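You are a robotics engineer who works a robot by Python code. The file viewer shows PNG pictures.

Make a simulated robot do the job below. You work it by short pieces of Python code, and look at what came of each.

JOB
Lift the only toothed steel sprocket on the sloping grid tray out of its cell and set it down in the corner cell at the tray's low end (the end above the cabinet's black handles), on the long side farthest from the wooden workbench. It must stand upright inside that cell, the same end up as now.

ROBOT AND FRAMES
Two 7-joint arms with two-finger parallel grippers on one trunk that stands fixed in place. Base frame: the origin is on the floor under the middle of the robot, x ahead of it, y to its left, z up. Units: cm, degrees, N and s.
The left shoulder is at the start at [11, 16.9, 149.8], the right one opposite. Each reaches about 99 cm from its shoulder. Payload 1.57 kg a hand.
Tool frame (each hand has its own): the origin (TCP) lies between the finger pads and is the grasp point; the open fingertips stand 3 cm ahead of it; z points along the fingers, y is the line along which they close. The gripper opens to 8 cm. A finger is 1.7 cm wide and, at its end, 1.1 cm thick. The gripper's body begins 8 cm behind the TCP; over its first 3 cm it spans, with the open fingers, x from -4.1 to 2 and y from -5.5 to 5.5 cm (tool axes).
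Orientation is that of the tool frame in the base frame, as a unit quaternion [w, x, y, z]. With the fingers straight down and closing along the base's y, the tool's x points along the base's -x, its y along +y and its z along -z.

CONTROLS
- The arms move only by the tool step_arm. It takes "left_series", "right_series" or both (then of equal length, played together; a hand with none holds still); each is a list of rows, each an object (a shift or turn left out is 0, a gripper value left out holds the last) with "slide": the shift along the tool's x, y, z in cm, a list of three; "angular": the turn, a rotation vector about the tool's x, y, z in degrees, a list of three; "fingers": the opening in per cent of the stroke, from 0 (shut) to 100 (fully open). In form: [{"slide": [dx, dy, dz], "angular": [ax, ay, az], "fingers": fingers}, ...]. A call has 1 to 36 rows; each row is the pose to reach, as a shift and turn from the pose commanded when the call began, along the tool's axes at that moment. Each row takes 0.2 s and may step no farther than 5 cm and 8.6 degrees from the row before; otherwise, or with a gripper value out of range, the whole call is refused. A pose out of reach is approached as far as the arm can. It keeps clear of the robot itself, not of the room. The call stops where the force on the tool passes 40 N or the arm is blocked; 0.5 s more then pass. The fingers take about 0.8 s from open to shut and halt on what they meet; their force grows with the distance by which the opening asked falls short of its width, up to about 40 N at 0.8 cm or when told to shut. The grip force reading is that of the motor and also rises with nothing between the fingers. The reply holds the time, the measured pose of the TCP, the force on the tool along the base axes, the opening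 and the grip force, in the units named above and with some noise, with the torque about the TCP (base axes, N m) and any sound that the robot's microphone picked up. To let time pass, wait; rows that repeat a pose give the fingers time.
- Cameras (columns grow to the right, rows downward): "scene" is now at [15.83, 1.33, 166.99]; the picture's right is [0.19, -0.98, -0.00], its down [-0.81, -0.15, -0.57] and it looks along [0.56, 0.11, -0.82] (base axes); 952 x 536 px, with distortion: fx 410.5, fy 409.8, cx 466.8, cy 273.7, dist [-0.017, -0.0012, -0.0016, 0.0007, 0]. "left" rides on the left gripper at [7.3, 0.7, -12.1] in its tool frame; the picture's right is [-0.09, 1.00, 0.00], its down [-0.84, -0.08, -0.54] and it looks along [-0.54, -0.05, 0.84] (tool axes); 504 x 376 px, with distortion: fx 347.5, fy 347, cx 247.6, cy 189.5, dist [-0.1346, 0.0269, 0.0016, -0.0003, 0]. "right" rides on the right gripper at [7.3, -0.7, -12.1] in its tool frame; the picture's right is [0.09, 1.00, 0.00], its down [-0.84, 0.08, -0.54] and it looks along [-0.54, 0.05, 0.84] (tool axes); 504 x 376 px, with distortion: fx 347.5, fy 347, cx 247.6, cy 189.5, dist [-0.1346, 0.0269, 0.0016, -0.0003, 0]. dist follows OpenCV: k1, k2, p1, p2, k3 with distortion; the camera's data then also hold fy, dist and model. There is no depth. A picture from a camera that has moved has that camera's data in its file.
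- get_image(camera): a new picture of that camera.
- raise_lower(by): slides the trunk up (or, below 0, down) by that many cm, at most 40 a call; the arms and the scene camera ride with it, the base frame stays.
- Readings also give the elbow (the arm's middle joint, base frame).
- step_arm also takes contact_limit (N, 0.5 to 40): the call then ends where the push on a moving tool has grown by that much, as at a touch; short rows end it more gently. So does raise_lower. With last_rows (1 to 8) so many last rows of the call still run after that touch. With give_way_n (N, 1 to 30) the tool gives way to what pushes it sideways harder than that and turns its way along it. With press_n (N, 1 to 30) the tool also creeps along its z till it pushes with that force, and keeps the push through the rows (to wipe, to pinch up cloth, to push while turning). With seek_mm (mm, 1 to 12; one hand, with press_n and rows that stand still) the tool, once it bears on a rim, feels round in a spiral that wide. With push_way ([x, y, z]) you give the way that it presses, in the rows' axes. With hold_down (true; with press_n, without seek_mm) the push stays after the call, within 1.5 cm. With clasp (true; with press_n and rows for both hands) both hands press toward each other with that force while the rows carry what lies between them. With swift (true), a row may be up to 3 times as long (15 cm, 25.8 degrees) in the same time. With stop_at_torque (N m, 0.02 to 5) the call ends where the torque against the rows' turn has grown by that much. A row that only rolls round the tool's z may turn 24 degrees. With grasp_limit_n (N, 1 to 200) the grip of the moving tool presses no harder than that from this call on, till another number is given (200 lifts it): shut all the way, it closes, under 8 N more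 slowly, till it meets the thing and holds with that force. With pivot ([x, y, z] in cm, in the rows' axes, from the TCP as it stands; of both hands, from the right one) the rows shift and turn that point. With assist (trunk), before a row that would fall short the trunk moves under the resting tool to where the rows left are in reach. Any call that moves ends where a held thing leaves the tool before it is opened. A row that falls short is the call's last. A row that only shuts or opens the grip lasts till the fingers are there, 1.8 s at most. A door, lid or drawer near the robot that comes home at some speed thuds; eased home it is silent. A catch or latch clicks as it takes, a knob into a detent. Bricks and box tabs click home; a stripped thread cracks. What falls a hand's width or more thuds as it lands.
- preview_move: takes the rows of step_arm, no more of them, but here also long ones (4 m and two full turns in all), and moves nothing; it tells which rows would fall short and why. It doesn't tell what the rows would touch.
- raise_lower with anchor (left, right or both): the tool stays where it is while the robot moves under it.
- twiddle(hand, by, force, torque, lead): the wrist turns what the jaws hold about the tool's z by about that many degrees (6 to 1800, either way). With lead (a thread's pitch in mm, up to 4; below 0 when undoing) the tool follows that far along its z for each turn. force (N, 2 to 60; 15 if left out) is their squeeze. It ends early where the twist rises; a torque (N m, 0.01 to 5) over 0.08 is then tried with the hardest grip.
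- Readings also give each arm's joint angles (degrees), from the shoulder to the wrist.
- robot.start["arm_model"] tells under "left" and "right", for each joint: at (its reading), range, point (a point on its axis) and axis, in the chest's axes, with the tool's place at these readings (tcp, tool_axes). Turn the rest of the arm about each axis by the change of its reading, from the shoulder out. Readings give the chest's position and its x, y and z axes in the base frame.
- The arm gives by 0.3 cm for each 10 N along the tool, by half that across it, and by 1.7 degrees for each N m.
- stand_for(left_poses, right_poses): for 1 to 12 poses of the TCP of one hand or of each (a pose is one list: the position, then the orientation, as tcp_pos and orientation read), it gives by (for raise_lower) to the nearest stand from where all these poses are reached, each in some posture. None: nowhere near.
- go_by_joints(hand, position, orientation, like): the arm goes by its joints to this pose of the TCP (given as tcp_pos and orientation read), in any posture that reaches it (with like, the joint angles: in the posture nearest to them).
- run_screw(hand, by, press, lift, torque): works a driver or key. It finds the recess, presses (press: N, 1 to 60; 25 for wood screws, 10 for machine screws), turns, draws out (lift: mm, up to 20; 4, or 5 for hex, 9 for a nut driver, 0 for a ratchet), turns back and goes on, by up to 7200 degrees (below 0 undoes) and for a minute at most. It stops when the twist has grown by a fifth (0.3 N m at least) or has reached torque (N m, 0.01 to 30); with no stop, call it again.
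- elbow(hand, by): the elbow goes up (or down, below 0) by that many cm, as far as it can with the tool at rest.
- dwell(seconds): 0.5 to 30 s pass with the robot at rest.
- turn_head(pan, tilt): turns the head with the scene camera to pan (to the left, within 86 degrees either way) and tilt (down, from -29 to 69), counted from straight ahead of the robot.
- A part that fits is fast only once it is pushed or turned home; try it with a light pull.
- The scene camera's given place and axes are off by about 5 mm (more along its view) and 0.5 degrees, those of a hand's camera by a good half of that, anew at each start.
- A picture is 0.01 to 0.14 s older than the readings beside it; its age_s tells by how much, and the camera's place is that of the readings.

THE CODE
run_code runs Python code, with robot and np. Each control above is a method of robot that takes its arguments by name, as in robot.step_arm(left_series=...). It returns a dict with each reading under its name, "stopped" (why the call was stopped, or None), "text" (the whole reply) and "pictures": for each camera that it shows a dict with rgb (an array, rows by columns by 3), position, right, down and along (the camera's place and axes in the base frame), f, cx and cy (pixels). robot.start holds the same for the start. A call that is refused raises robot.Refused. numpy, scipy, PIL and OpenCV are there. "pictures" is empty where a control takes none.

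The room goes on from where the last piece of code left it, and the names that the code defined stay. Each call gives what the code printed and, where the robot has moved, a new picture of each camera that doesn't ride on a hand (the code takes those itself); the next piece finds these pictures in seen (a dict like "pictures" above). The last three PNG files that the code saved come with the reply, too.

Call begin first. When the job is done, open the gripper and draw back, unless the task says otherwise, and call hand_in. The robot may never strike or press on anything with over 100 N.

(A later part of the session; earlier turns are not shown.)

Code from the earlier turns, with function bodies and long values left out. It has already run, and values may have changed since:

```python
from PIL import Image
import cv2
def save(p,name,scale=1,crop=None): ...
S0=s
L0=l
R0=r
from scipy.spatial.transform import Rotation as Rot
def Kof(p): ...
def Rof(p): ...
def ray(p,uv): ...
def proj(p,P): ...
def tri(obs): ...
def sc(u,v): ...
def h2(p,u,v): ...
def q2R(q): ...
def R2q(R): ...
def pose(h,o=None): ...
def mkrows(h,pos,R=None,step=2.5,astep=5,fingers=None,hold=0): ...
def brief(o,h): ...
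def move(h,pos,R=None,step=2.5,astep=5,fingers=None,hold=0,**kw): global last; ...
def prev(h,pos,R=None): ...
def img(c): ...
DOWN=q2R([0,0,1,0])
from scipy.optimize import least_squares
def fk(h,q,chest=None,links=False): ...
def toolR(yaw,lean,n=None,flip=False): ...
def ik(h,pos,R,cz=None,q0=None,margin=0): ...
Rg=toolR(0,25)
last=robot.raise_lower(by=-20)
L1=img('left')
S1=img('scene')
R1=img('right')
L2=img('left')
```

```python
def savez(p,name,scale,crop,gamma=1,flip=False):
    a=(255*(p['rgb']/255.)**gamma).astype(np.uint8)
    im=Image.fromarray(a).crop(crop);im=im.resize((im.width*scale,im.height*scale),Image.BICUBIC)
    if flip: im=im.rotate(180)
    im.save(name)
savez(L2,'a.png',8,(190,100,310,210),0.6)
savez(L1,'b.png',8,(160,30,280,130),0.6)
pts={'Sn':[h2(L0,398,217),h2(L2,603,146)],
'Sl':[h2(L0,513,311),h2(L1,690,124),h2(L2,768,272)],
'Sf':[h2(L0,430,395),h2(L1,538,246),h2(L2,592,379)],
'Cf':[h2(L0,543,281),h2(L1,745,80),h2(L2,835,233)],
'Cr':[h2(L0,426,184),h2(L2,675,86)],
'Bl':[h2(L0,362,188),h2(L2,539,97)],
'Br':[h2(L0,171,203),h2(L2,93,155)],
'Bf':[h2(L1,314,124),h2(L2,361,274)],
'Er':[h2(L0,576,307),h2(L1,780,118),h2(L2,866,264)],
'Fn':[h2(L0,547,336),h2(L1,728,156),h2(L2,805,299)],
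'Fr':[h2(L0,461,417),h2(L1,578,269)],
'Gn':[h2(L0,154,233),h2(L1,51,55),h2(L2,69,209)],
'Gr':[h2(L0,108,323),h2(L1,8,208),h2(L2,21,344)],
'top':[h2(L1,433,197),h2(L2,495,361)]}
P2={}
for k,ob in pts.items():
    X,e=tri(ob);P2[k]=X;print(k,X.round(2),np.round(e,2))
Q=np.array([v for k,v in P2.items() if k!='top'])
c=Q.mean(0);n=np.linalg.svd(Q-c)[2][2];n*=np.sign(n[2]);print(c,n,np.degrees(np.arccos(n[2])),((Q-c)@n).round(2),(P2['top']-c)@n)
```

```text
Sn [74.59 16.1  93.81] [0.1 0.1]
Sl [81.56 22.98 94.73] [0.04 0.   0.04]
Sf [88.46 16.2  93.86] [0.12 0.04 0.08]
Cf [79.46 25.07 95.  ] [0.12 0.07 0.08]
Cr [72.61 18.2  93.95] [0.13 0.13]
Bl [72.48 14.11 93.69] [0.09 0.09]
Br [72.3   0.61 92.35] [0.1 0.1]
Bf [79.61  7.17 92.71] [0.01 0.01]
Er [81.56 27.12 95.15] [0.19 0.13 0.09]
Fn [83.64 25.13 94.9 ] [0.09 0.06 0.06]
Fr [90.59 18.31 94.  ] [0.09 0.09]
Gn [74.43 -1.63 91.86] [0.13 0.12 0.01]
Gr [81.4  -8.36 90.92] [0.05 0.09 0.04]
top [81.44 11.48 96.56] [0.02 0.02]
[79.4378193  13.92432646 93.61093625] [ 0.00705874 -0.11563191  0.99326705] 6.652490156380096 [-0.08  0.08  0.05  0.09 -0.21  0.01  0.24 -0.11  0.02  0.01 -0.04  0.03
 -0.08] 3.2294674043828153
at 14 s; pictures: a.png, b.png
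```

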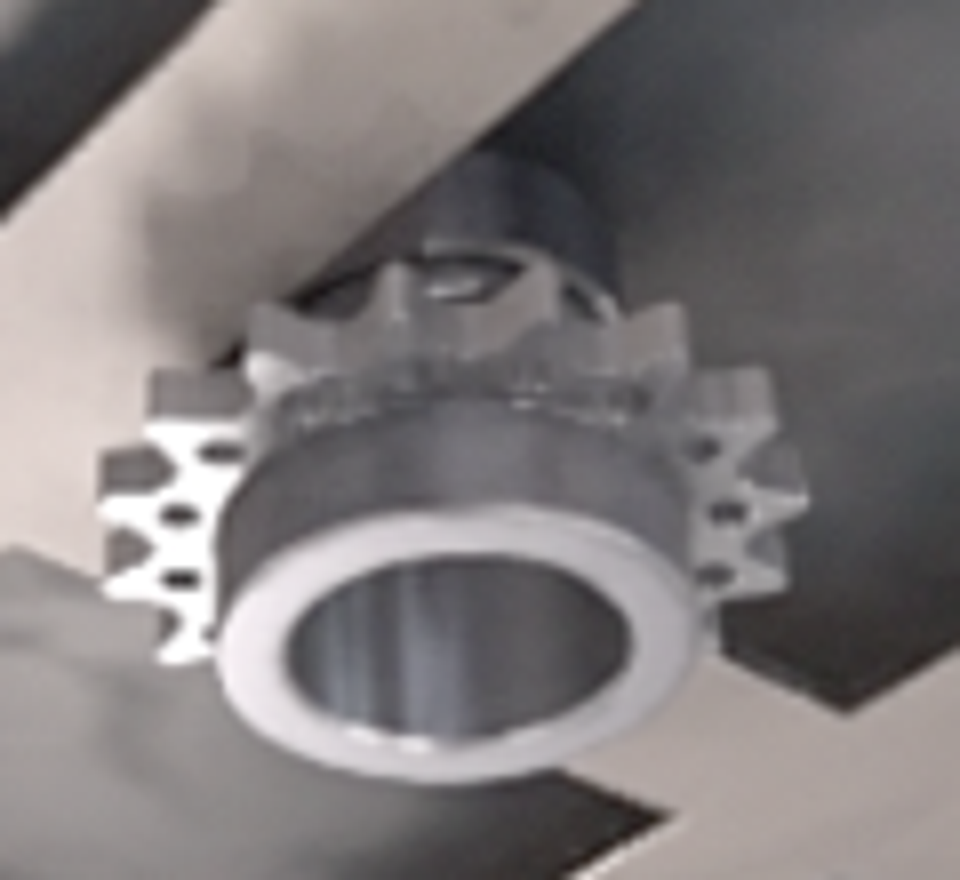

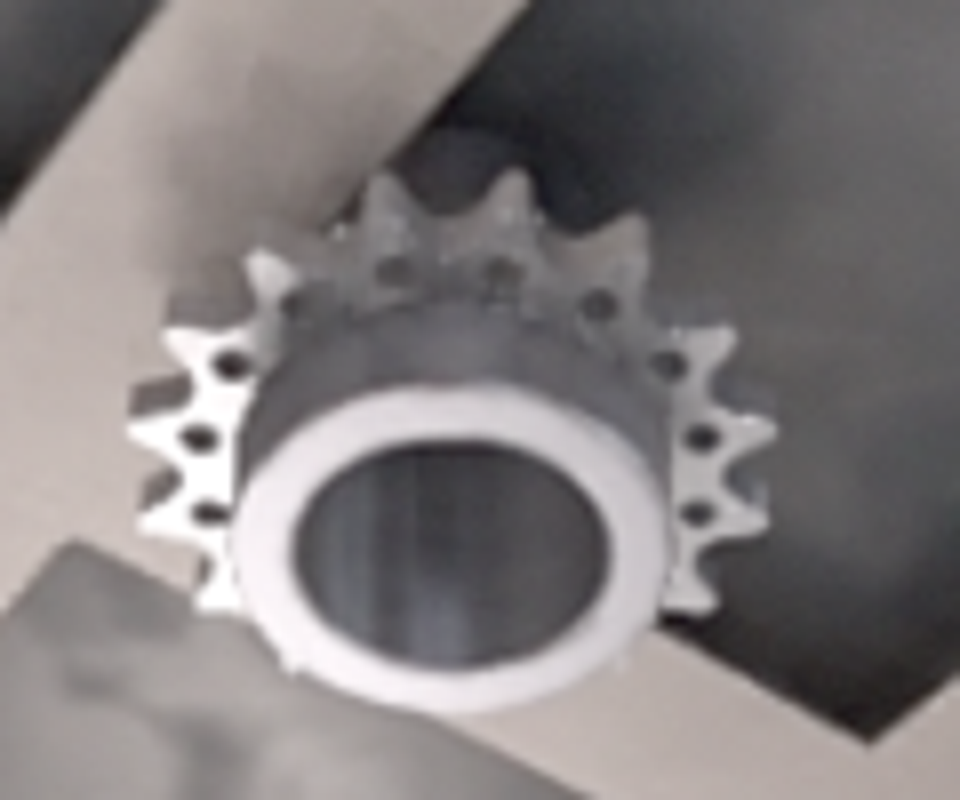

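```python
# cell indices: (i along x in half pitches, j along y in half pitches), T=(0,0)
cells={'T':(0,0),'B':(0,2),'C':(0,4),'D':(0,6),'G':(1,1),'S':(1,3),'E':(1,5),'F':(2,4),'H':(2,2)}
cor={'n':(-1,0),'f':(1,0),'l':(0,1),'r':(0,-1)}
def s1(u,v): return (S1,((u+.5)/10-.5+440,(v+.5)/10-.5+110))
OBS={'Cn':[sc(434,662),h2(L0,527,57)],'Cl':[sc(371,571),h2(L0,652,174)],'Cf':[sc(482,525),h2(L0,543,281),h2(L1,745,80),h2(L2,835,233)],'Cr':[sc(547,611),h2(L0,426,184),h2(L2,675,86)],
'Dn':[sc(192,606),h2(L0,857,45)],'Dl':[sc(139,518),h2(L0,958,167)],'Df':[sc(260,474),h2(L0,826,277)],'Dr':[sc(314,556),h2(L0,723,171)],
'Bn':[sc(679,720),h2(L0,234,88)],'Bl':[sc(604,623),h2(L0,362,188),h2(L2,539,97),s1(190,716)],'Br':[sc(781,667),h2(L0,171,203),h2(L2,93,155)],'Bf':[sc(706,576),h2(L1,314,124),h2(L2,361,274),s1(612,553)],
'Sn':[sc(582,597),h2(L0,398,217),h2(L2,603,146),s1(108,620)],'Sl':[sc(516,511),h2(L0,513,311),h2(L1,690,124),h2(L2,768,272)],'Sf':[sc(617,470),h2(L0,430,395),h2(L1,538,246),h2(L2,592,379),s1(252,177)],
'Tn':[sc(923,777),h2(L0,5,123),h2(R0,818,156),h2(R1,1000,286)],'Tl':[sc(838,678),h2(L0,120,210),h2(R0,880,269)],'Tf':[sc(931,628),h2(L0,77,299),h2(R0,759,338)],'Tr':[sc(1016,719),h2(R0,692,239)],
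'Er':[h2(L0,576,307),h2(L1,780,118),h2(L2,866,264)],'Fn':[h2(L0,547,336),h2(L1,728,156),h2(L2,805,299)],'Fr':[h2(L0,461,417),h2(L1,578,269)],
'Gn':[h2(L0,154,233),h2(L1,51,55),h2(L2,69,209)],'Gr':[h2(L0,108,323),h2(L1,8,208),h2(L2,21,344)],'Gl':[h2(L1,282,165),s1(732,512)],'Gf':[h2(L1,203,282)],
'Hl':[h2(L1,500,276),h2(L2,548,403),s1(370,143)],'Hf':[h2(L1,401,358),h2(L2,436,471),s1(735,20)],'Hn':[h2(L1,338,196),h2(L2,383,336),s1(645,422)]}
for p,k in [(L0,0),(L1,0),(L2,0),(S0,1),(S1,1),(R0,2),(R1,2)]: p['cam']=k
def fix(p,x):
    e=x[8+6*p['cam']:14+6*p['cam']];Rm=Rof(p);R2=Rm@Rot.from_rotvec(e[3:],degrees=True).as_matrix()
    q=dict(p);q['position']=p['position']+Rm@e[:3];q['right'],q['down'],q['along']=R2.T;return q
def gp(k,x):
    i,j=cells[k[0]];a,b=cor[k[1]] if len(k)>1 else (0,0)
    return x[:3]+Rot.from_rotvec(x[3:6],degrees=True).apply([i*x[6]+a*x[7],j*x[6]+b*x[7],0])
def res(x):
    r=[]
    for k,ob in OBS.items():
        X=gp(k,x)
        for p,uv in ob: r+=list((proj(fix(p,x),X)[0]-uv)/0.7)
    sg=np.r_[[.2]*3,[.2]*3,[.4]*3,[.35]*3,[.2]*3,[.2]*3]
    return np.r_[r,x[8:]/sg]
sol=least_squares(res,np.r_[72.5,-11,90.5,8,0,0,9,7,np.zeros(18)],loss='soft_l1');GX=sol.x
print(GX[:8].round(2),GX[8:].reshape(3,6).round(2),np.sqrt(np.mean(sol.fun**2)))
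RT=Rot.from_rotvec(GX[3:6],degrees=True);print(RT.as_matrix().round(4))
def z8(p,u,v,ox,oy): return (fix(p,GX),((u+.5)/8-.5+ox,(v+.5)/8-.5+oy))
top,e=tri([z8(L1,452,553,160,30),z8(L2,459,648,190,100),(fix(S1,GX),s1(416,300)[1])]);print(top,e)
print('top in tray',RT.inv().apply(top-gp('S',GX)))
for k in ['Sr','Tr','T']: print(k,gp(k,GX).round(2))
```

```text
[ 72.42 -10.99  90.72   7.27   0.32  -0.11   9.03   6.97] [[ 0.01  0.15 -0.28 -0.12 -0.42  0.08]
 [-0.02 -0.06  0.34  0.04 -0.13 -0.04]
 [ 0.02  0.05  0.31 -0.12  0.33  0.09]] 0.6859154313606564
[[ 1.      0.0022  0.0054]
 [-0.0015  0.992  -0.1266]
 [-0.0056  0.1266  0.9919]]
[81.28654357 11.2473746  96.91891911] [np.float64(0.023494805602179335), np.float64(0.033349689878872574), np.float64(0.03170474332802823)]
top in tray [-0.23246913 -4.23019411  3.38202562]
Sr [81.49  8.96 93.22]
Tr [ 72.41 -17.9   89.84]
T [ 72.42 -10.99  90.72]
at 14 s; pictures: none, as the robot has not moved
```

```python
nT=RT.apply([0,0,1.])
def circ(c,r,N=120):
    a=np.linspace(0,2*np.pi,N);return c+RT.apply(np.c_[r*np.cos(a),r*np.sin(a),0*a])
def overlay(p,name,scale,crop,curves,gamma=.6):
    a=(255*(p['rgb']/255.)**gamma).astype(np.uint8)
    im=Image.fromarray(a).crop(crop);im=np.array(im.resize((im.width*scale,im.height*scale),Image.BICUBIC))
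    cols=[(255,0,0),(0,255,0),(0,150,255),(255,255,0),(255,0,255),(0,255,255)]
    for i,cv in enumerate(curves):
        uv=(proj(fix(p,GX),cv)-crop[:2]+.5)*scale-.5
        cv2.polylines(im,[uv.round().astype(np.int32)],False,cols[i%6],1,cv2.LINE_AA)
    Image.fromarray(im).save(name)
cs=[circ(top,1.95),circ(top-1.3*nT,1.95),circ(top-1.3*nT,2.95),circ(top-1.8*nT,2.95),circ(top-3.5*nT,1.5),circ(top-4.7*nT,1.5)]
overlay(L2,'a.png',8,(190,100,310,210),cs);overlay(L1,'b.png',8,(160,30,280,130),cs)
```

```text
at 14 s; pictures: a.png, b.png
```

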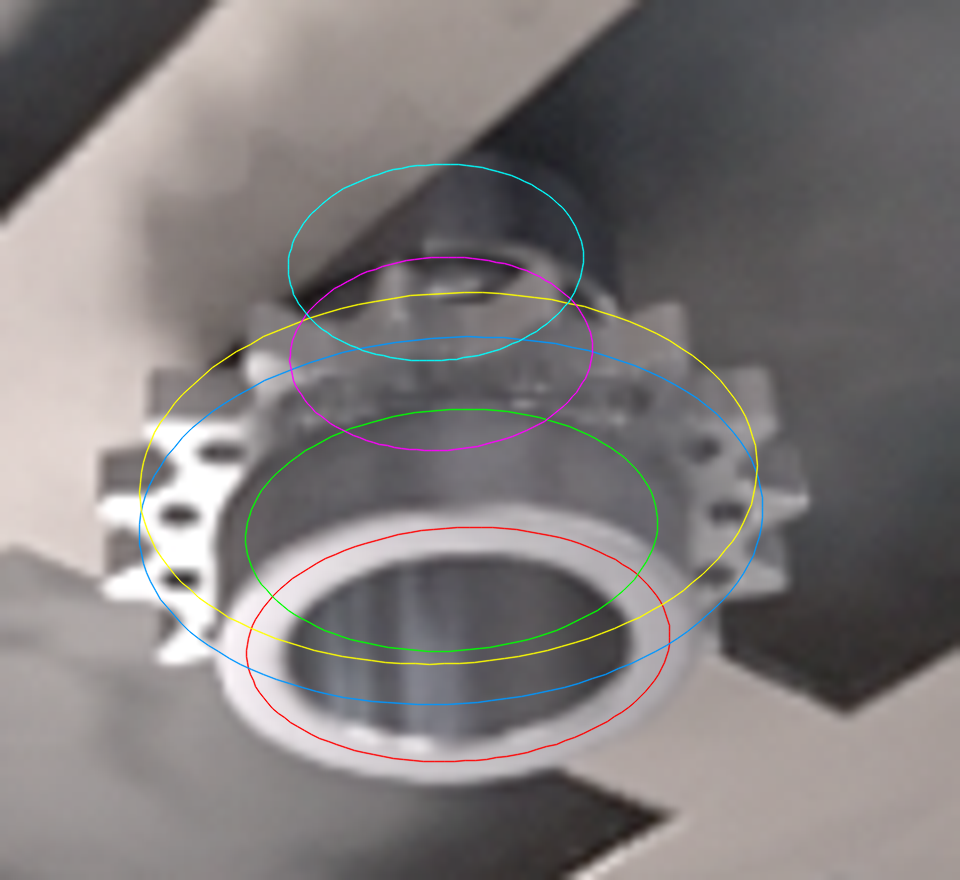

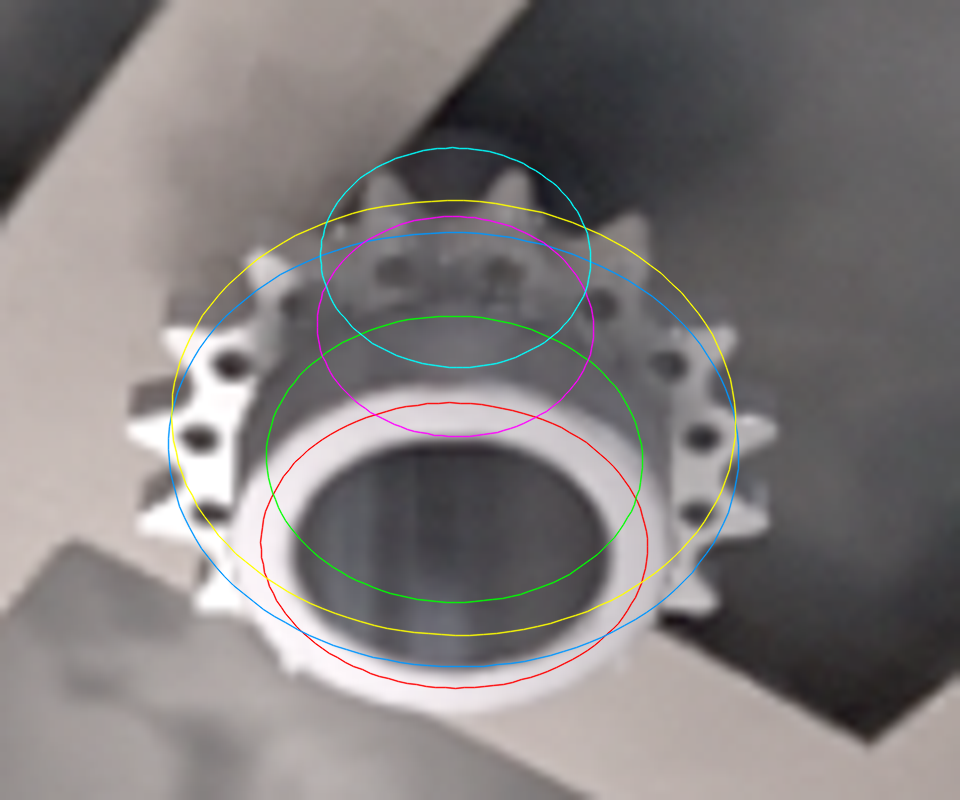

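```python
LEAN=25
def toolR2(yaw,lean): return RT*Rot.from_euler('z',yaw,degrees=True)*Rot.from_euler('y',-lean,degrees=True)*DOWN
def gpose(top,yaw,lean=LEAN,h=-0.72,dx=0.35):
    R=toolR2(yaw,lean);fw=(RT*Rot.from_euler('z',yaw,degrees=True)).apply([1,0,0])
    tip=top+h*nT+dx*fw
    return tip-R.apply([0,0,3]),R
for yaw in [-20,-10,0,10]:
    g,R=gpose(top,yaw)
    for cz in [121.25,116,112]:
        print(yaw,cz,g.round(2),[ (round(e,2),x[:7].round(0).tolist()) for e,x in [ik('left',g+nT*d,R,cz) for d in (0,6)]])
g,Rg=gpose(top,-5)
prev('left',g+nT*4,Rg);prev('left',g,Rg)
def fingers(o,h='left'):
    p,R=pose(h,o);w=o[h+'_finger_gap']/2
    return [p+R.apply([[.85,s*w,-4],[.85,s*w,3],[-.85,s*w,3],[-.85,s*w,-4]]) for s in (1,-1)]
overlay(L2,'a.png',3,(100,80,420,300),fingers(last),1)
```

```text
-20 121.25 [80.44 11.31 98.95] [(np.float64(2.04), [22.0, 26.0, -22.0, 15.0, -18.0, -37.0, -14.0]), (np.float64(2.56), [23.0, 28.0, -21.0, 15.0, -13.0, -39.0, -11.0])]
-20 116 [80.44 11.31 98.95] [(np.float64(0.67), [11.0, 29.0, -11.0, 13.0, -3.0, -39.0, -14.0]), (np.float64(1.93), [19.0, 33.0, -16.0, 10.0, 1.0, -37.0, -7.0])]
-20 112 [80.44 11.31 98.95] [(np.float64(0.5), [2.0, 33.0, -3.0, 8.0, 1.0, -36.0, -17.0]), (np.float64(2.92), [19.0, 34.0, -16.0, 12.0, 1.0, -39.0, -7.0])]
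-10 121.25 [80.39 11.15 98.93] [(np.float64(0.59), [16.0, 27.0, -17.0, 13.0, -15.0, -37.0, -3.0]), (np.float64(0.0), [-0.0, 31.0, -4.0, 11.0, -6.0, -37.0, -7.0])]
-10 116 [80.39 11.15 98.93] [(np.float64(1.98), [23.0, 29.0, -22.0, 13.0, -17.0, -37.0, -0.0]), (np.float64(2.62), [22.0, 32.0, -21.0, 12.0, -10.0, -38.0, 3.0])]
-10 112 [80.39 11.15 98.93] [(np.float64(1.01), [14.0, 32.0, -14.0, 11.0, -6.0, -38.0, -1.0]), (np.float64(3.68), [23.0, 33.0, -21.0, 12.0, -7.0, -38.0, 4.0])]
0 121.25 [80.38 11.   98.91] [(np.float64(0.0), [12.0, 29.0, -15.0, 9.0, -15.0, -34.0, 10.0]), (np.float64(0.0), [0.0, 31.0, -6.0, 10.0, -11.0, -36.0, 5.0])]
0 116 [80.38 11.   98.91] [(np.float64(0.88), [14.0, 30.0, -17.0, 12.0, -16.0, -38.0, 8.0]), (np.float64(0.73), [-2.0, 34.0, -4.0, 8.0, -10.0, -36.0, 4.0])]
0 112 [80.38 11.   98.91] [(np.float64(0.3), [-1.0, 33.0, -4.0, 8.0, -10.0, -36.0, 3.0]), (np.float64(3.07), [19.0, 34.0, -19.0, 12.0, -11.0, -39.0, 11.0])]
10 121.25 [80.39 10.84 98.89] [(np.float64(1.52), [15.0, 26.0, -21.0, 13.0, -29.0, -36.0, 16.0]), (np.float64(1.87), [16.0, 30.0, -21.0, 12.0, -24.0, -37.0, 19.0])]
10 116 [80.39 10.84 98.89] [(np.float64(1.8), [19.0, 30.0, -22.0, 11.0, -22.0, -36.0, 21.0]), (np.float64(1.0), [-3.0, 34.0, -5.0, 8.0, -15.0, -36.0, 14.0])]
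10 112 [80.39 10.84 98.89] [(np.float64(0.57), [-3.0, 33.0, -5.0, 8.0, -15.0, -36.0, 13.0]), (np.float64(1.8), [-3.0, 35.0, -5.0, 8.0, -14.0, -37.0, 13.0])]
every row is in reach
every row is in reach
at 14 s; pictures: scene, a.png
```

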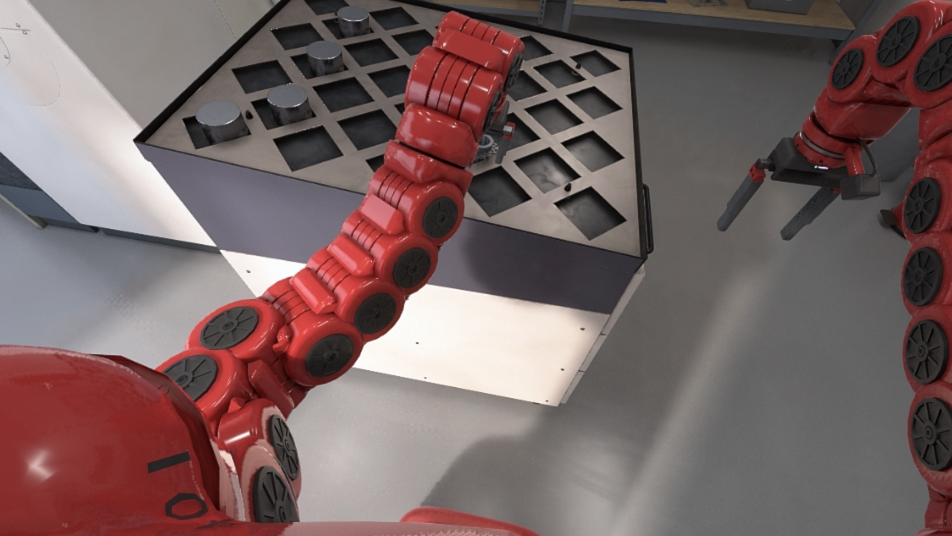

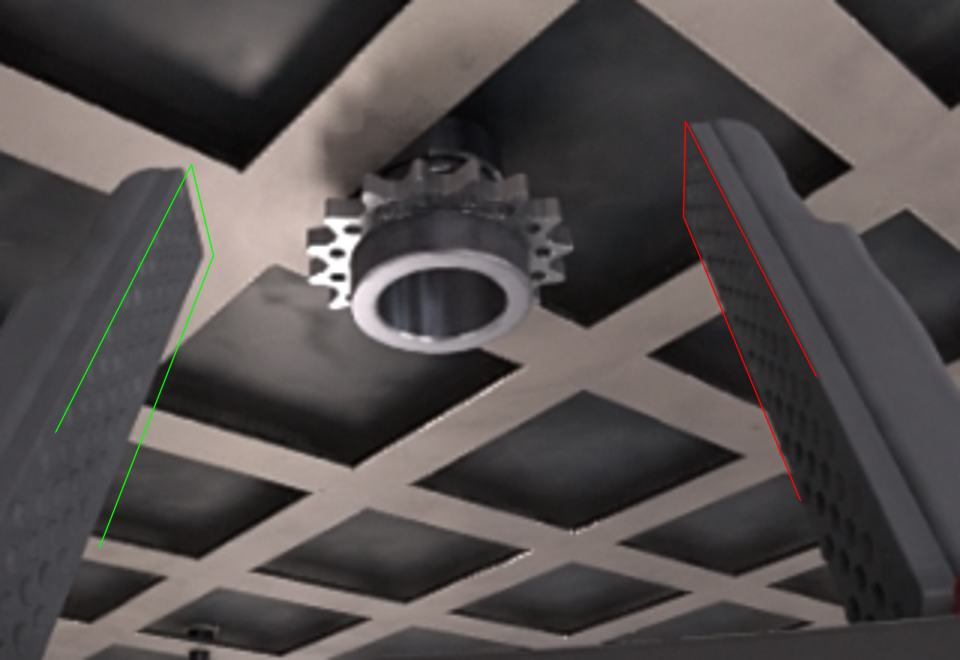

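```python
O2=last
def z3(u,v): return ((u+.5)/3-.5+100,(v+.5)/3-.5+80)
tipobs=[([.85,-4,3],z3(184,168)),([-.85,-4,3],z3(204,255)),([.85,4,3],z3(686,124)),([-.85,4,3],z3(684,216))]
def res2(x):
    p,R=pose('left',O2)
    r=[(proj(fix(L2,x),p+R.apply(t))[0]-uv)/1.0 for t,uv in tipobs]
    return np.r_[res(x),np.ravel(r)]
sol=least_squares(res2,GX,loss='soft_l1');GX=sol.x
print(GX[:8].round(2),GX[8:].reshape(3,6).round(2),np.sqrt(np.mean(sol.fun**2)),sol.fun[-8:].round(1))
RT=Rot.from_rotvec(GX[3:6],degrees=True);nT=RT.apply([0,0,1.])
top,e=tri([z8(L1,452,553,160,30),z8(L2,459,648,190,100),(fix(S1,GX),s1(416,300)[1])]);print(top,e)
print('top in tray',RT.inv().apply(top-gp('S',GX)))
g,Rg=gpose(top,-5)
move('left',g+nT*3.5,Rg,step=1.5,hold=2,contact_limit=6)
print(g+nT*3.5,(pose('left')[1].inv()*Rg).as_rotvec(degrees=True),last['chest position'])
L3=img('left');L3['cam']=0
cs=[circ(top,2.24),circ(top-1.25*nT,2.24),circ(top-1.25*nT,3.35)]
overlay(L3,'a.png',3,(100,40,420,300),cs+fingers(last),.8)
```

```text
[ 7.256e+01 -1.092e+01  9.061e+01  7.280e+00  1.500e-01 -7.000e-02
  9.030e+00  6.970e+00] [[ 0.06  0.06 -0.14 -0.26 -0.38  0.06]
 [-0.05 -0.05  0.46  0.07 -0.14 -0.08]
 [ 0.03  0.08  0.44 -0.16  0.35  0.09]] 0.7014797093892678 [ 0.5 -0.8  1.1  0.6 -0.5 -0.6 -0.6  0.7]
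[81.42397692 11.31611051 96.8109391 ] [np.float64(0.02663432495189157), np.float64(0.03352681810723392), np.float64(0.031185145190337205)]
top in tray [-0.19894446 -4.22828821  3.35780877]
stopped: None | {'tcp_pos': [80.79, 10.64, 102.21], 'orientation': [0.209, 0.055, 0.975, 0.051], 'force': [-0.1, 0.1, 0.2], 'mean force': [0.15, 0.15, -0.57], 'torque': [0.03, -0.02, 0.02], 'finger_gap': 7.99, 'grip_force': 0.0, 'joint angles': [15.9, 33.1, -16.2, 4.0, -6.2, -30.4, 9.3], 'elbow': [51.38, 14.06, 121.76]}
[ 80.52407962  10.69951137 102.27816929] [-0.12693739 -0.32991787  0.21855917] [0.55, -0.22, 121.3]
at 19 s; pictures: scene, a.png
```

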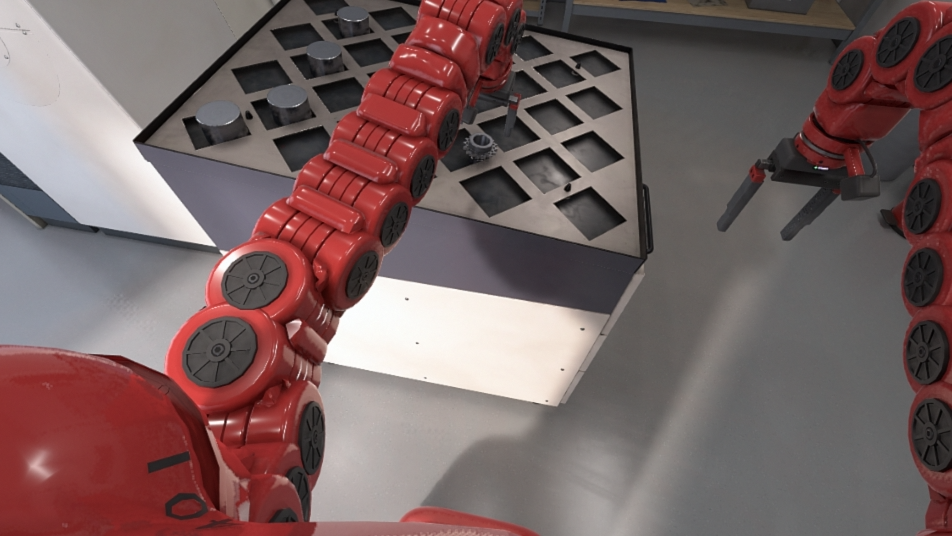

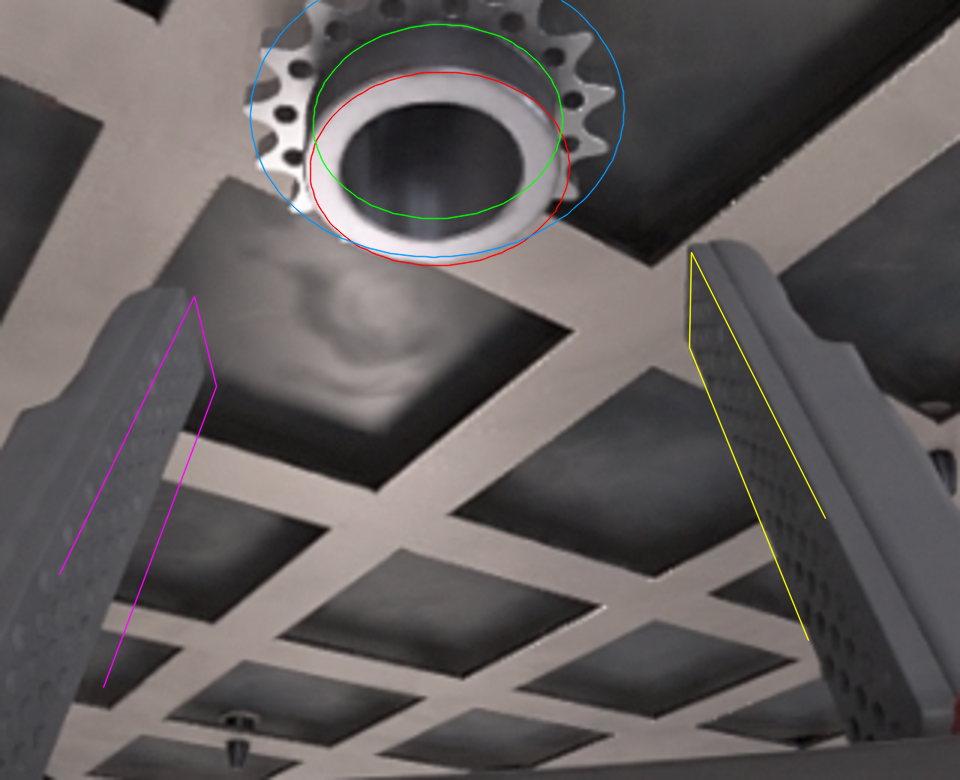

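```python
last=robot.dwell(seconds=0.6);brief(last,'left')
topT=gp('T',GX)+RT.apply([0,-1.2,3.36])
for yaw in [-5,-15,-25]:
    gT,RgT=gpose(topT,yaw)
    p0,R0_=pose('left')
    def rel(p,R): return {'slide':R0_.inv().apply(p-p0).tolist(),'angular':(R0_.inv()*R).as_rotvec(degrees=True).tolist()}
    print(yaw,gT.round(2),robot.preview_move(left_series=[rel(g,Rg),rel(g+6*nT,Rg),rel(gT+6*nT,RgT),rel(gT,RgT)])['text'])
move('left',g+0.8*nT,Rg,step=0.7,hold=2,contact_limit=4)
print(g+0.8*nT)
L4=img('left');L4['cam']=0
overlay(L4,'a.png',3,(100,40,420,300),cs+fingers(last),.8)
S2=img('scene');savez(S2,'b.png',8,(430,90,550,190))
```

```text
stopped: None | {'tcp_pos': [80.79, 10.63, 102.22], 'orientation': [0.209, 0.056, 0.975, 0.051], 'force': [-0.3, 0.2, -0.1], 'mean force': [-0.01, 0.29, 0.08], 'torque': [0.01, 0.01, 0.02], 'finger_gap': 7.99, 'grip_force': 0.1, 'joint angles': [15.9, 33.1, -16.2, 4.0, -6.3, -30.4, 9.3], 'elbow': [51.38, 14.06, 121.76]}
-5 [ 71.65 -12.71  95.78] every row is in reach
-15 [ 71.68 -12.55  95.8 ] every row is in reach
-25 [ 71.74 -12.4   95.82] every row is in reach
stopped: None | {'tcp_pos': [80.41, 11.15, 99.61], 'orientation': [0.213, 0.056, 0.974, 0.052], 'force': [-0.3, 0.2, -1.2], 'mean force': [-0.16, 0.28, -0.19], 'torque': [0.0, 0.03, -0.03], 'finger_gap': 7.99, 'grip_force': 0.1, 'joint angles': [19.6, 31.0, -18.9, 5.5, -10.2, -30.6, 9.5], 'elbow': [51.01, 14.48, 118.23]}
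[80.51703108 11.04166562 99.59994585]
at 21 s; pictures: scene, a.png, b.png
```

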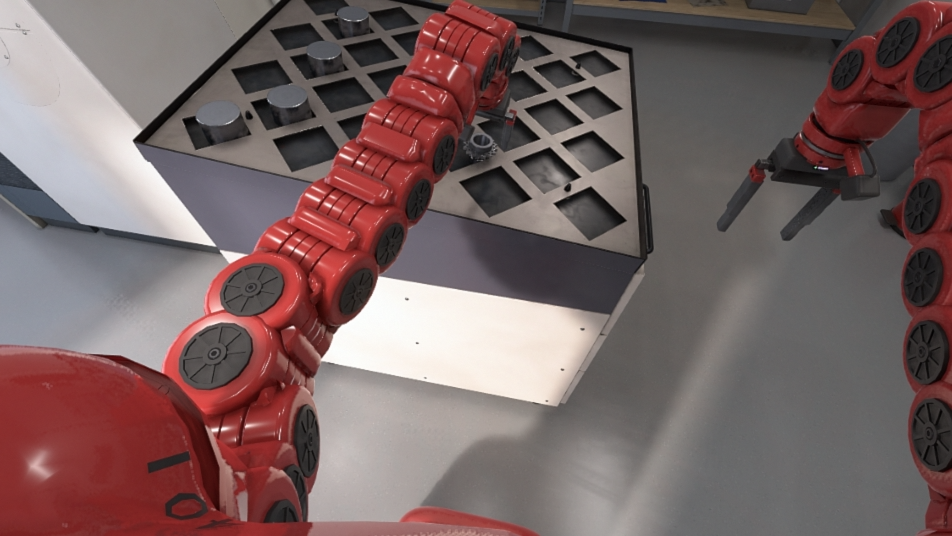

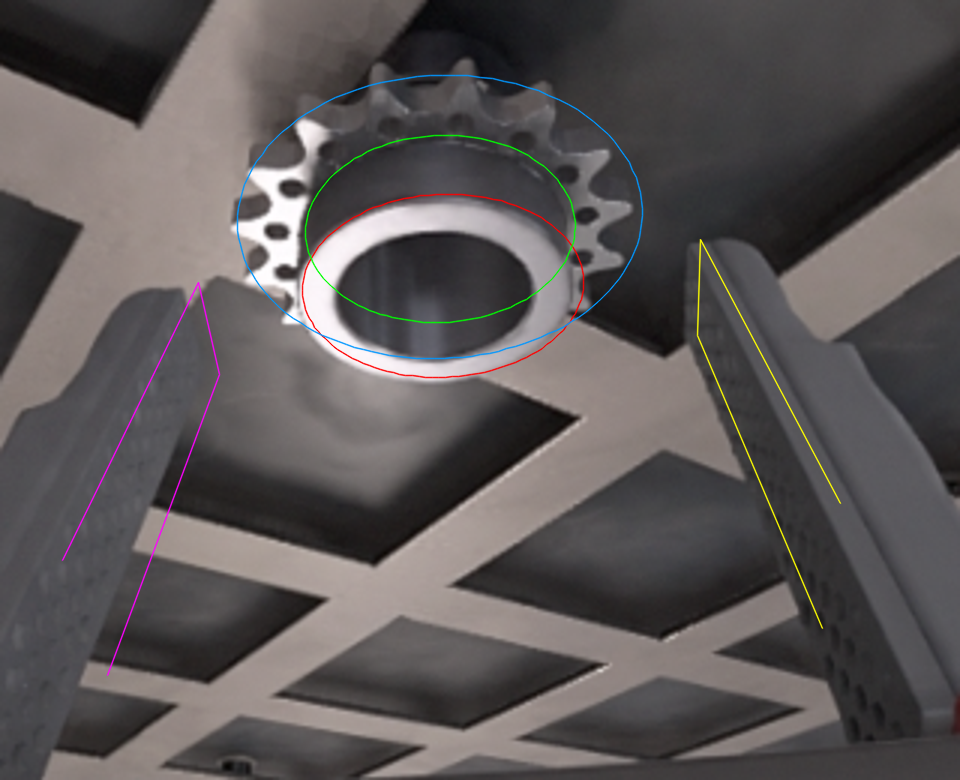

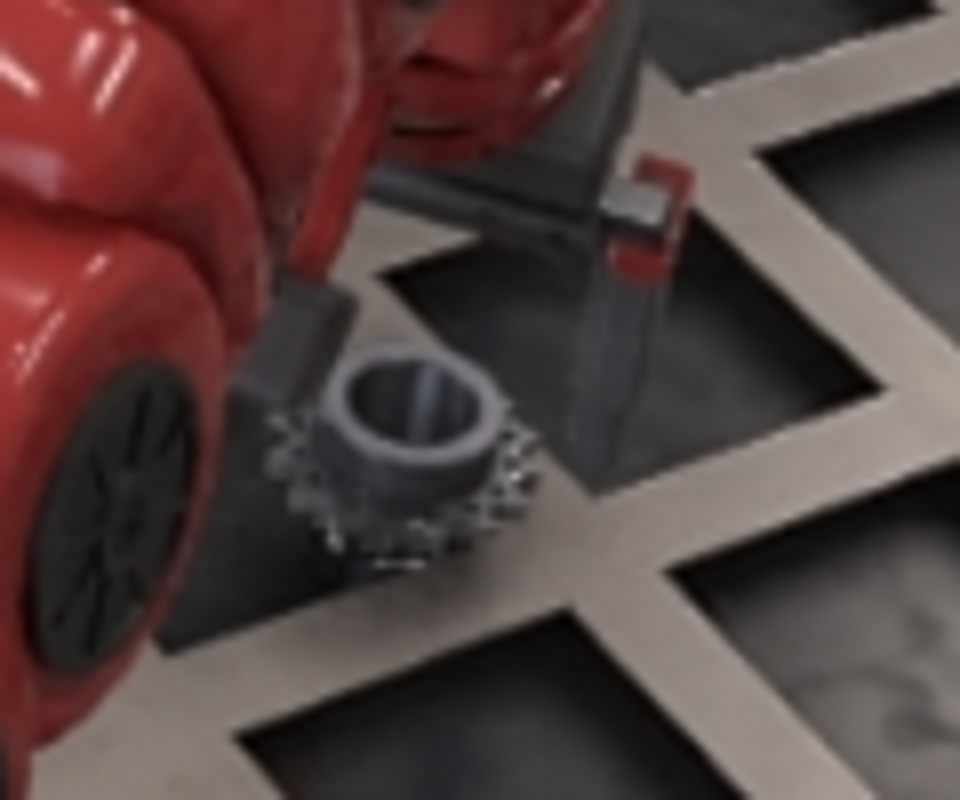

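```python
move('left',g+np.array([0,-0.03,0]),Rg,step=0.4,hold=2,contact_limit=4)
print(g)
def grip(h,f,n=4,**kw):
    global last
    last=robot.step_arm(**{h+'_series':[{'fingers':f}]*n},**kw);brief(last,h);return last
grip('left',85);grip('left',68)
L5=img('left');L5['cam']=0
savez(L5,'a.png',4,(130,50,390,250),.8)
S2=img('scene');savez(S2,'b.png',8,(430,90,550,190),.7)
```

```text
stopped: None | {'tcp_pos': [80.48, 11.09, 98.66], 'orientation': [0.213, 0.056, 0.974, 0.052], 'force': [-0.6, -0.2, 0.4], 'mean force': [0.21, -0.26, 0.0], 'torque': [0.01, 0.01, 0.02], 'finger_gap': 7.99, 'grip_force': 0.1, 'joint angles': [19.6, 30.7, -18.9, 5.4, -10.6, -30.2, 9.6], 'elbow': [51.05, 14.2, 117.93]}
[80.51494262 11.14304466 98.80639816]
stopped: None | {'tcp_pos': [80.43, 11.08, 98.64], 'orientation': [0.213, 0.056, 0.974, 0.052], 'force': [-0.6, -0.3, 0.2], 'mean force': [-0.33, 0.14, 0.2], 'torque': [-0.05, 0.0, 0.0], 'finger_gap': 6.8, 'grip_force': 0.1, 'joint angles': [19.7, 30.7, -19.0, 5.4, -10.7, -30.2, 9.6], 'elbow': [51.05, 14.2, 117.93]}
stopped: None | {'tcp_pos': [80.45, 11.09, 98.62], 'orientation': [0.213, 0.06, 0.974, 0.051], 'force': [0.0, 0.9, 0.3], 'mean force': [0.08, 0.01, 0.07], 'torque': [-0.01, 0.0, 0.0], 'finger_gap': 5.4, 'grip_force': 0.2, 'joint angles': [19.8, 30.7, -18.9, 5.4, -10.4, -30.1, 9.1], 'elbow': [51.11, 14.48, 118.06]}
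at 25 s; pictures: scene, a.png, b.png
```

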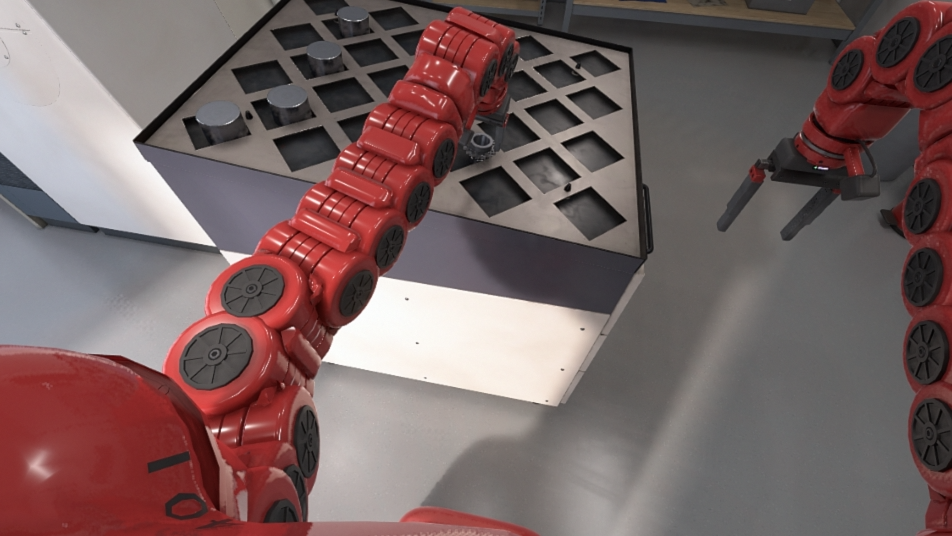

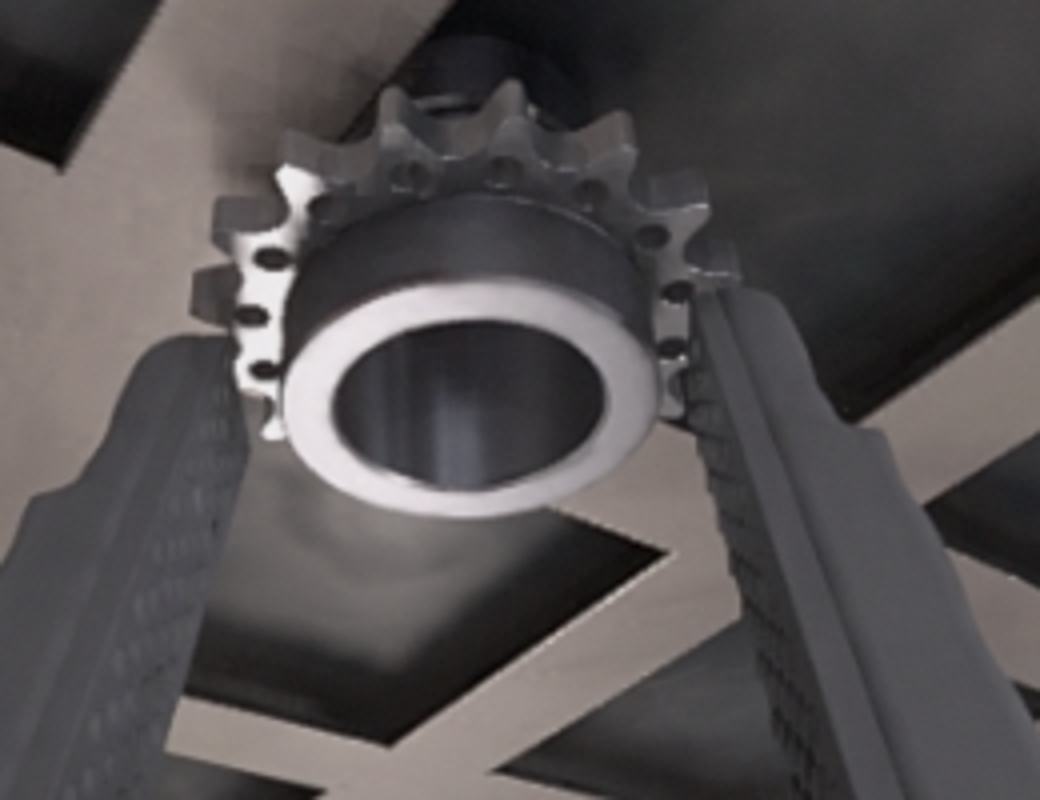

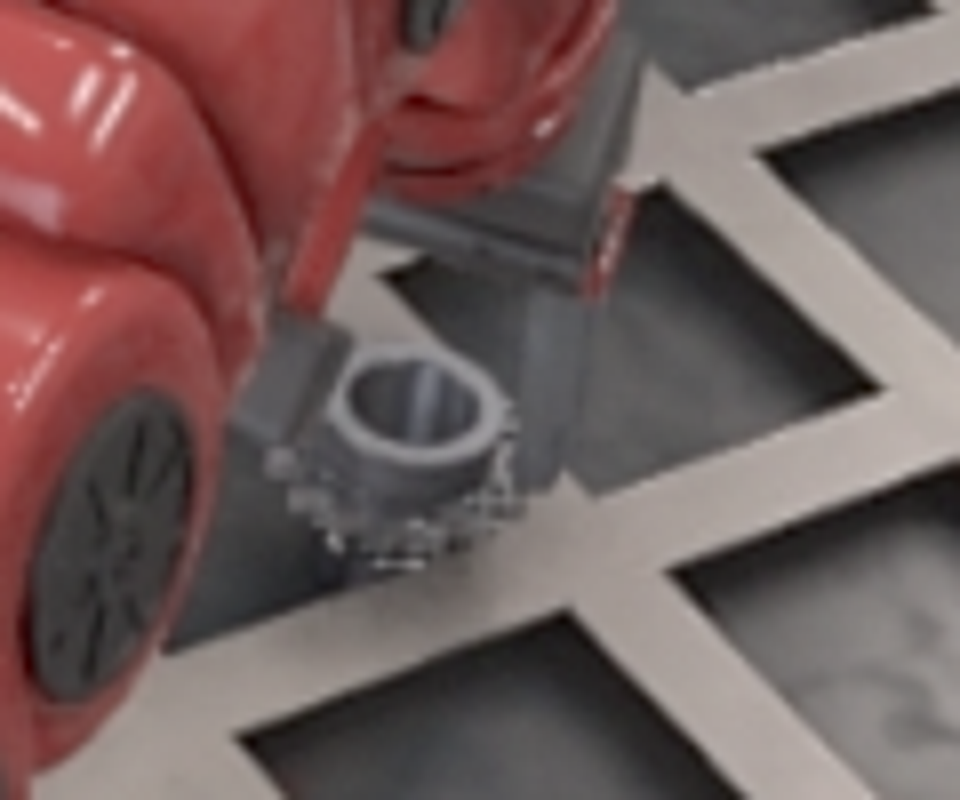

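```python
grip('left',58,3);grip('left',0,6,grasp_limit_n=35)
last=robot.dwell(seconds=0.6);brief(last,'left')
OG=last
L6=img('left');L6['cam']=0
savez(L6,'a.png',4,(130,50,390,250),.8)
```

```text
stopped: None | {'tcp_pos': [80.48, 11.1, 98.61], 'orientation': [0.212, 0.059, 0.974, 0.052], 'force': [0.7, 1.0, -0.2], 'mean force': [-0.01, 0.13, 0.3], 'torque': [0.02, -0.03, 0.0], 'finger_gap': 4.6, 'grip_force': 0.0, 'joint angles': [19.6, 30.8, -18.8, 5.3, -10.3, -30.1, 9.1], 'elbow': [51.53, 14.54, 118.12]}
stopped: None | {'tcp_pos': [80.47, 11.09, 98.62], 'orientation': [0.211, 0.06, 0.974, 0.051], 'force': [-0.9, 0.0, -0.5], 'mean force': [-0.07, -0.03, 0.1], 'torque': [-0.03, 0.0, 0.03], 'finger_gap': 4.5, 'grip_force': 30.3, 'joint angles': [19.5, 30.8, -18.7, 5.2, -10.2, -30.1, 9.1], 'elbow': [51.53, 14.54, 118.12]}
stopped: None | {'tcp_pos': [80.47, 11.09, 98.62], 'orientation': [0.211, 0.06, 0.974, 0.051], 'force': [-0.1, -0.5, -0.1], 'mean force': [-0.98, -0.26, 0.18], 'torque': [-0.06, 0.0, -0.03], 'finger_gap': 4.5, 'grip_force': 30.8, 'joint angles': [19.5, 30.8, -18.7, 5.2, -10.2, -30.1, 9.1], 'elbow': [51.53, 14.54, 118.12]}
at 28 s; pictures: scene, a.png
```

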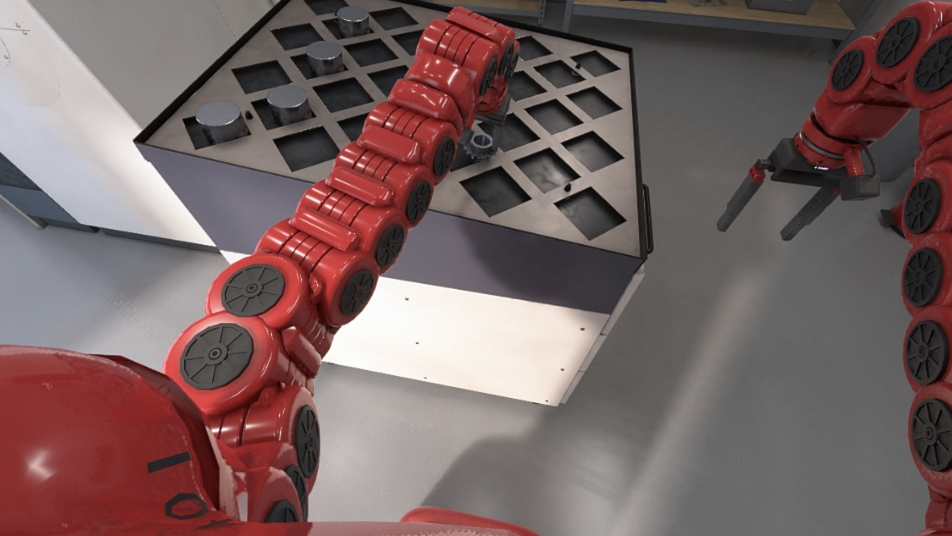

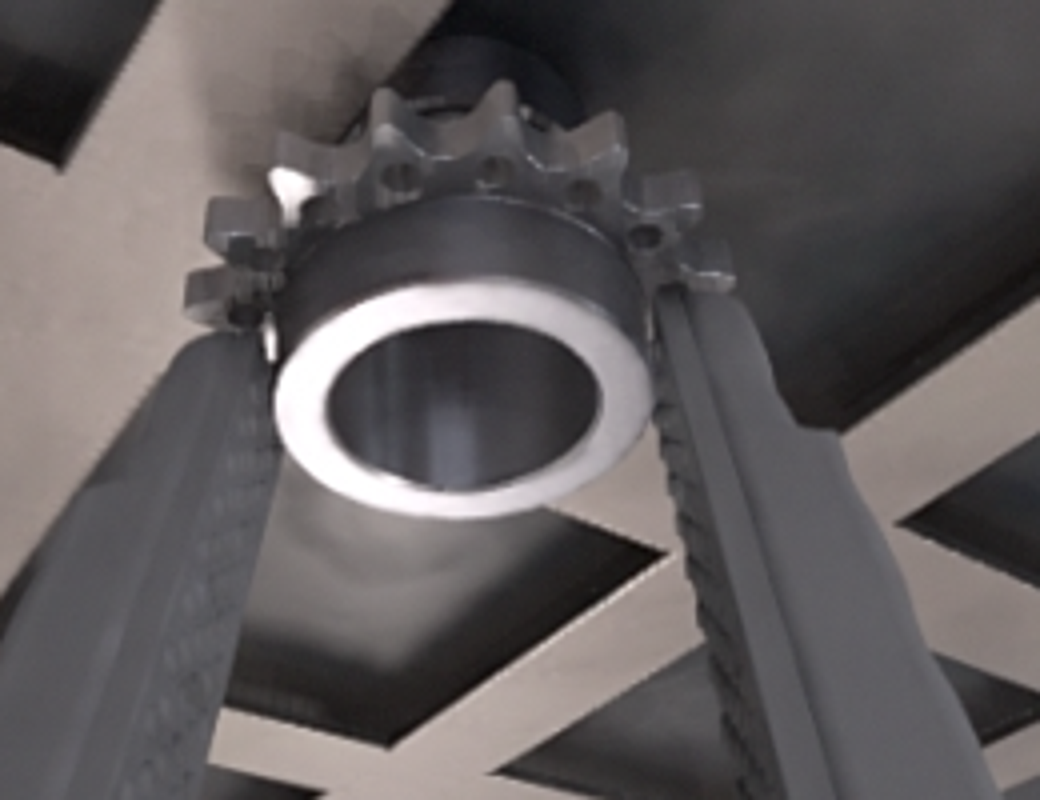

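```python
pG,RG=pose('left',OG)
up=RT.apply([0,1,0])
move('left',pG+0.8*up+0.3*nT,RG,step=0.3,hold=1,contact_limit=10)
if last['stopped'] is None:
    move('left',pG+0.8*up+6*nT,RG,step=0.7,hold=3,contact_limit=10)
L7=img('left');L7['cam']=0
savez(L7,'a.png',4,(130,50,390,250),.8)
S2=img('scene');savez(S2,'b.png',8,(430,70,550,190),.7)
```

```text
stopped: None | {'tcp_pos': [80.51, 12.0, 98.86], 'orientation': [0.209, 0.06, 0.975, 0.053], 'force': [-0.9, 0.2, -3.7], 'torque': [-0.03, 0.03, -0.01], 'finger_gap': 4.5, 'grip_force': 31.1, 'joint angles': [20.5, 30.7, -18.9, 5.7, -10.2, -30.5, 8.2], 'elbow': [51.18, 15.12, 118.05]}
stopped: None | {'tcp_pos': [80.55, 11.12, 104.96], 'orientation': [0.214, 0.06, 0.974, 0.053], 'force': [0.4, 0.0, -2.8], 'mean force': [-0.02, -0.19, -2.46], 'torque': [0.0, 0.07, 0.0], 'finger_gap': 4.5, 'grip_force': 30.9, 'joint angles': [15.3, 32.6, -15.7, 6.0, -7.3, -32.5, 7.3], 'elbow': [51.13, 14.33, 122.39]}
at 32 s; pictures: scene, a.png, b.png
```

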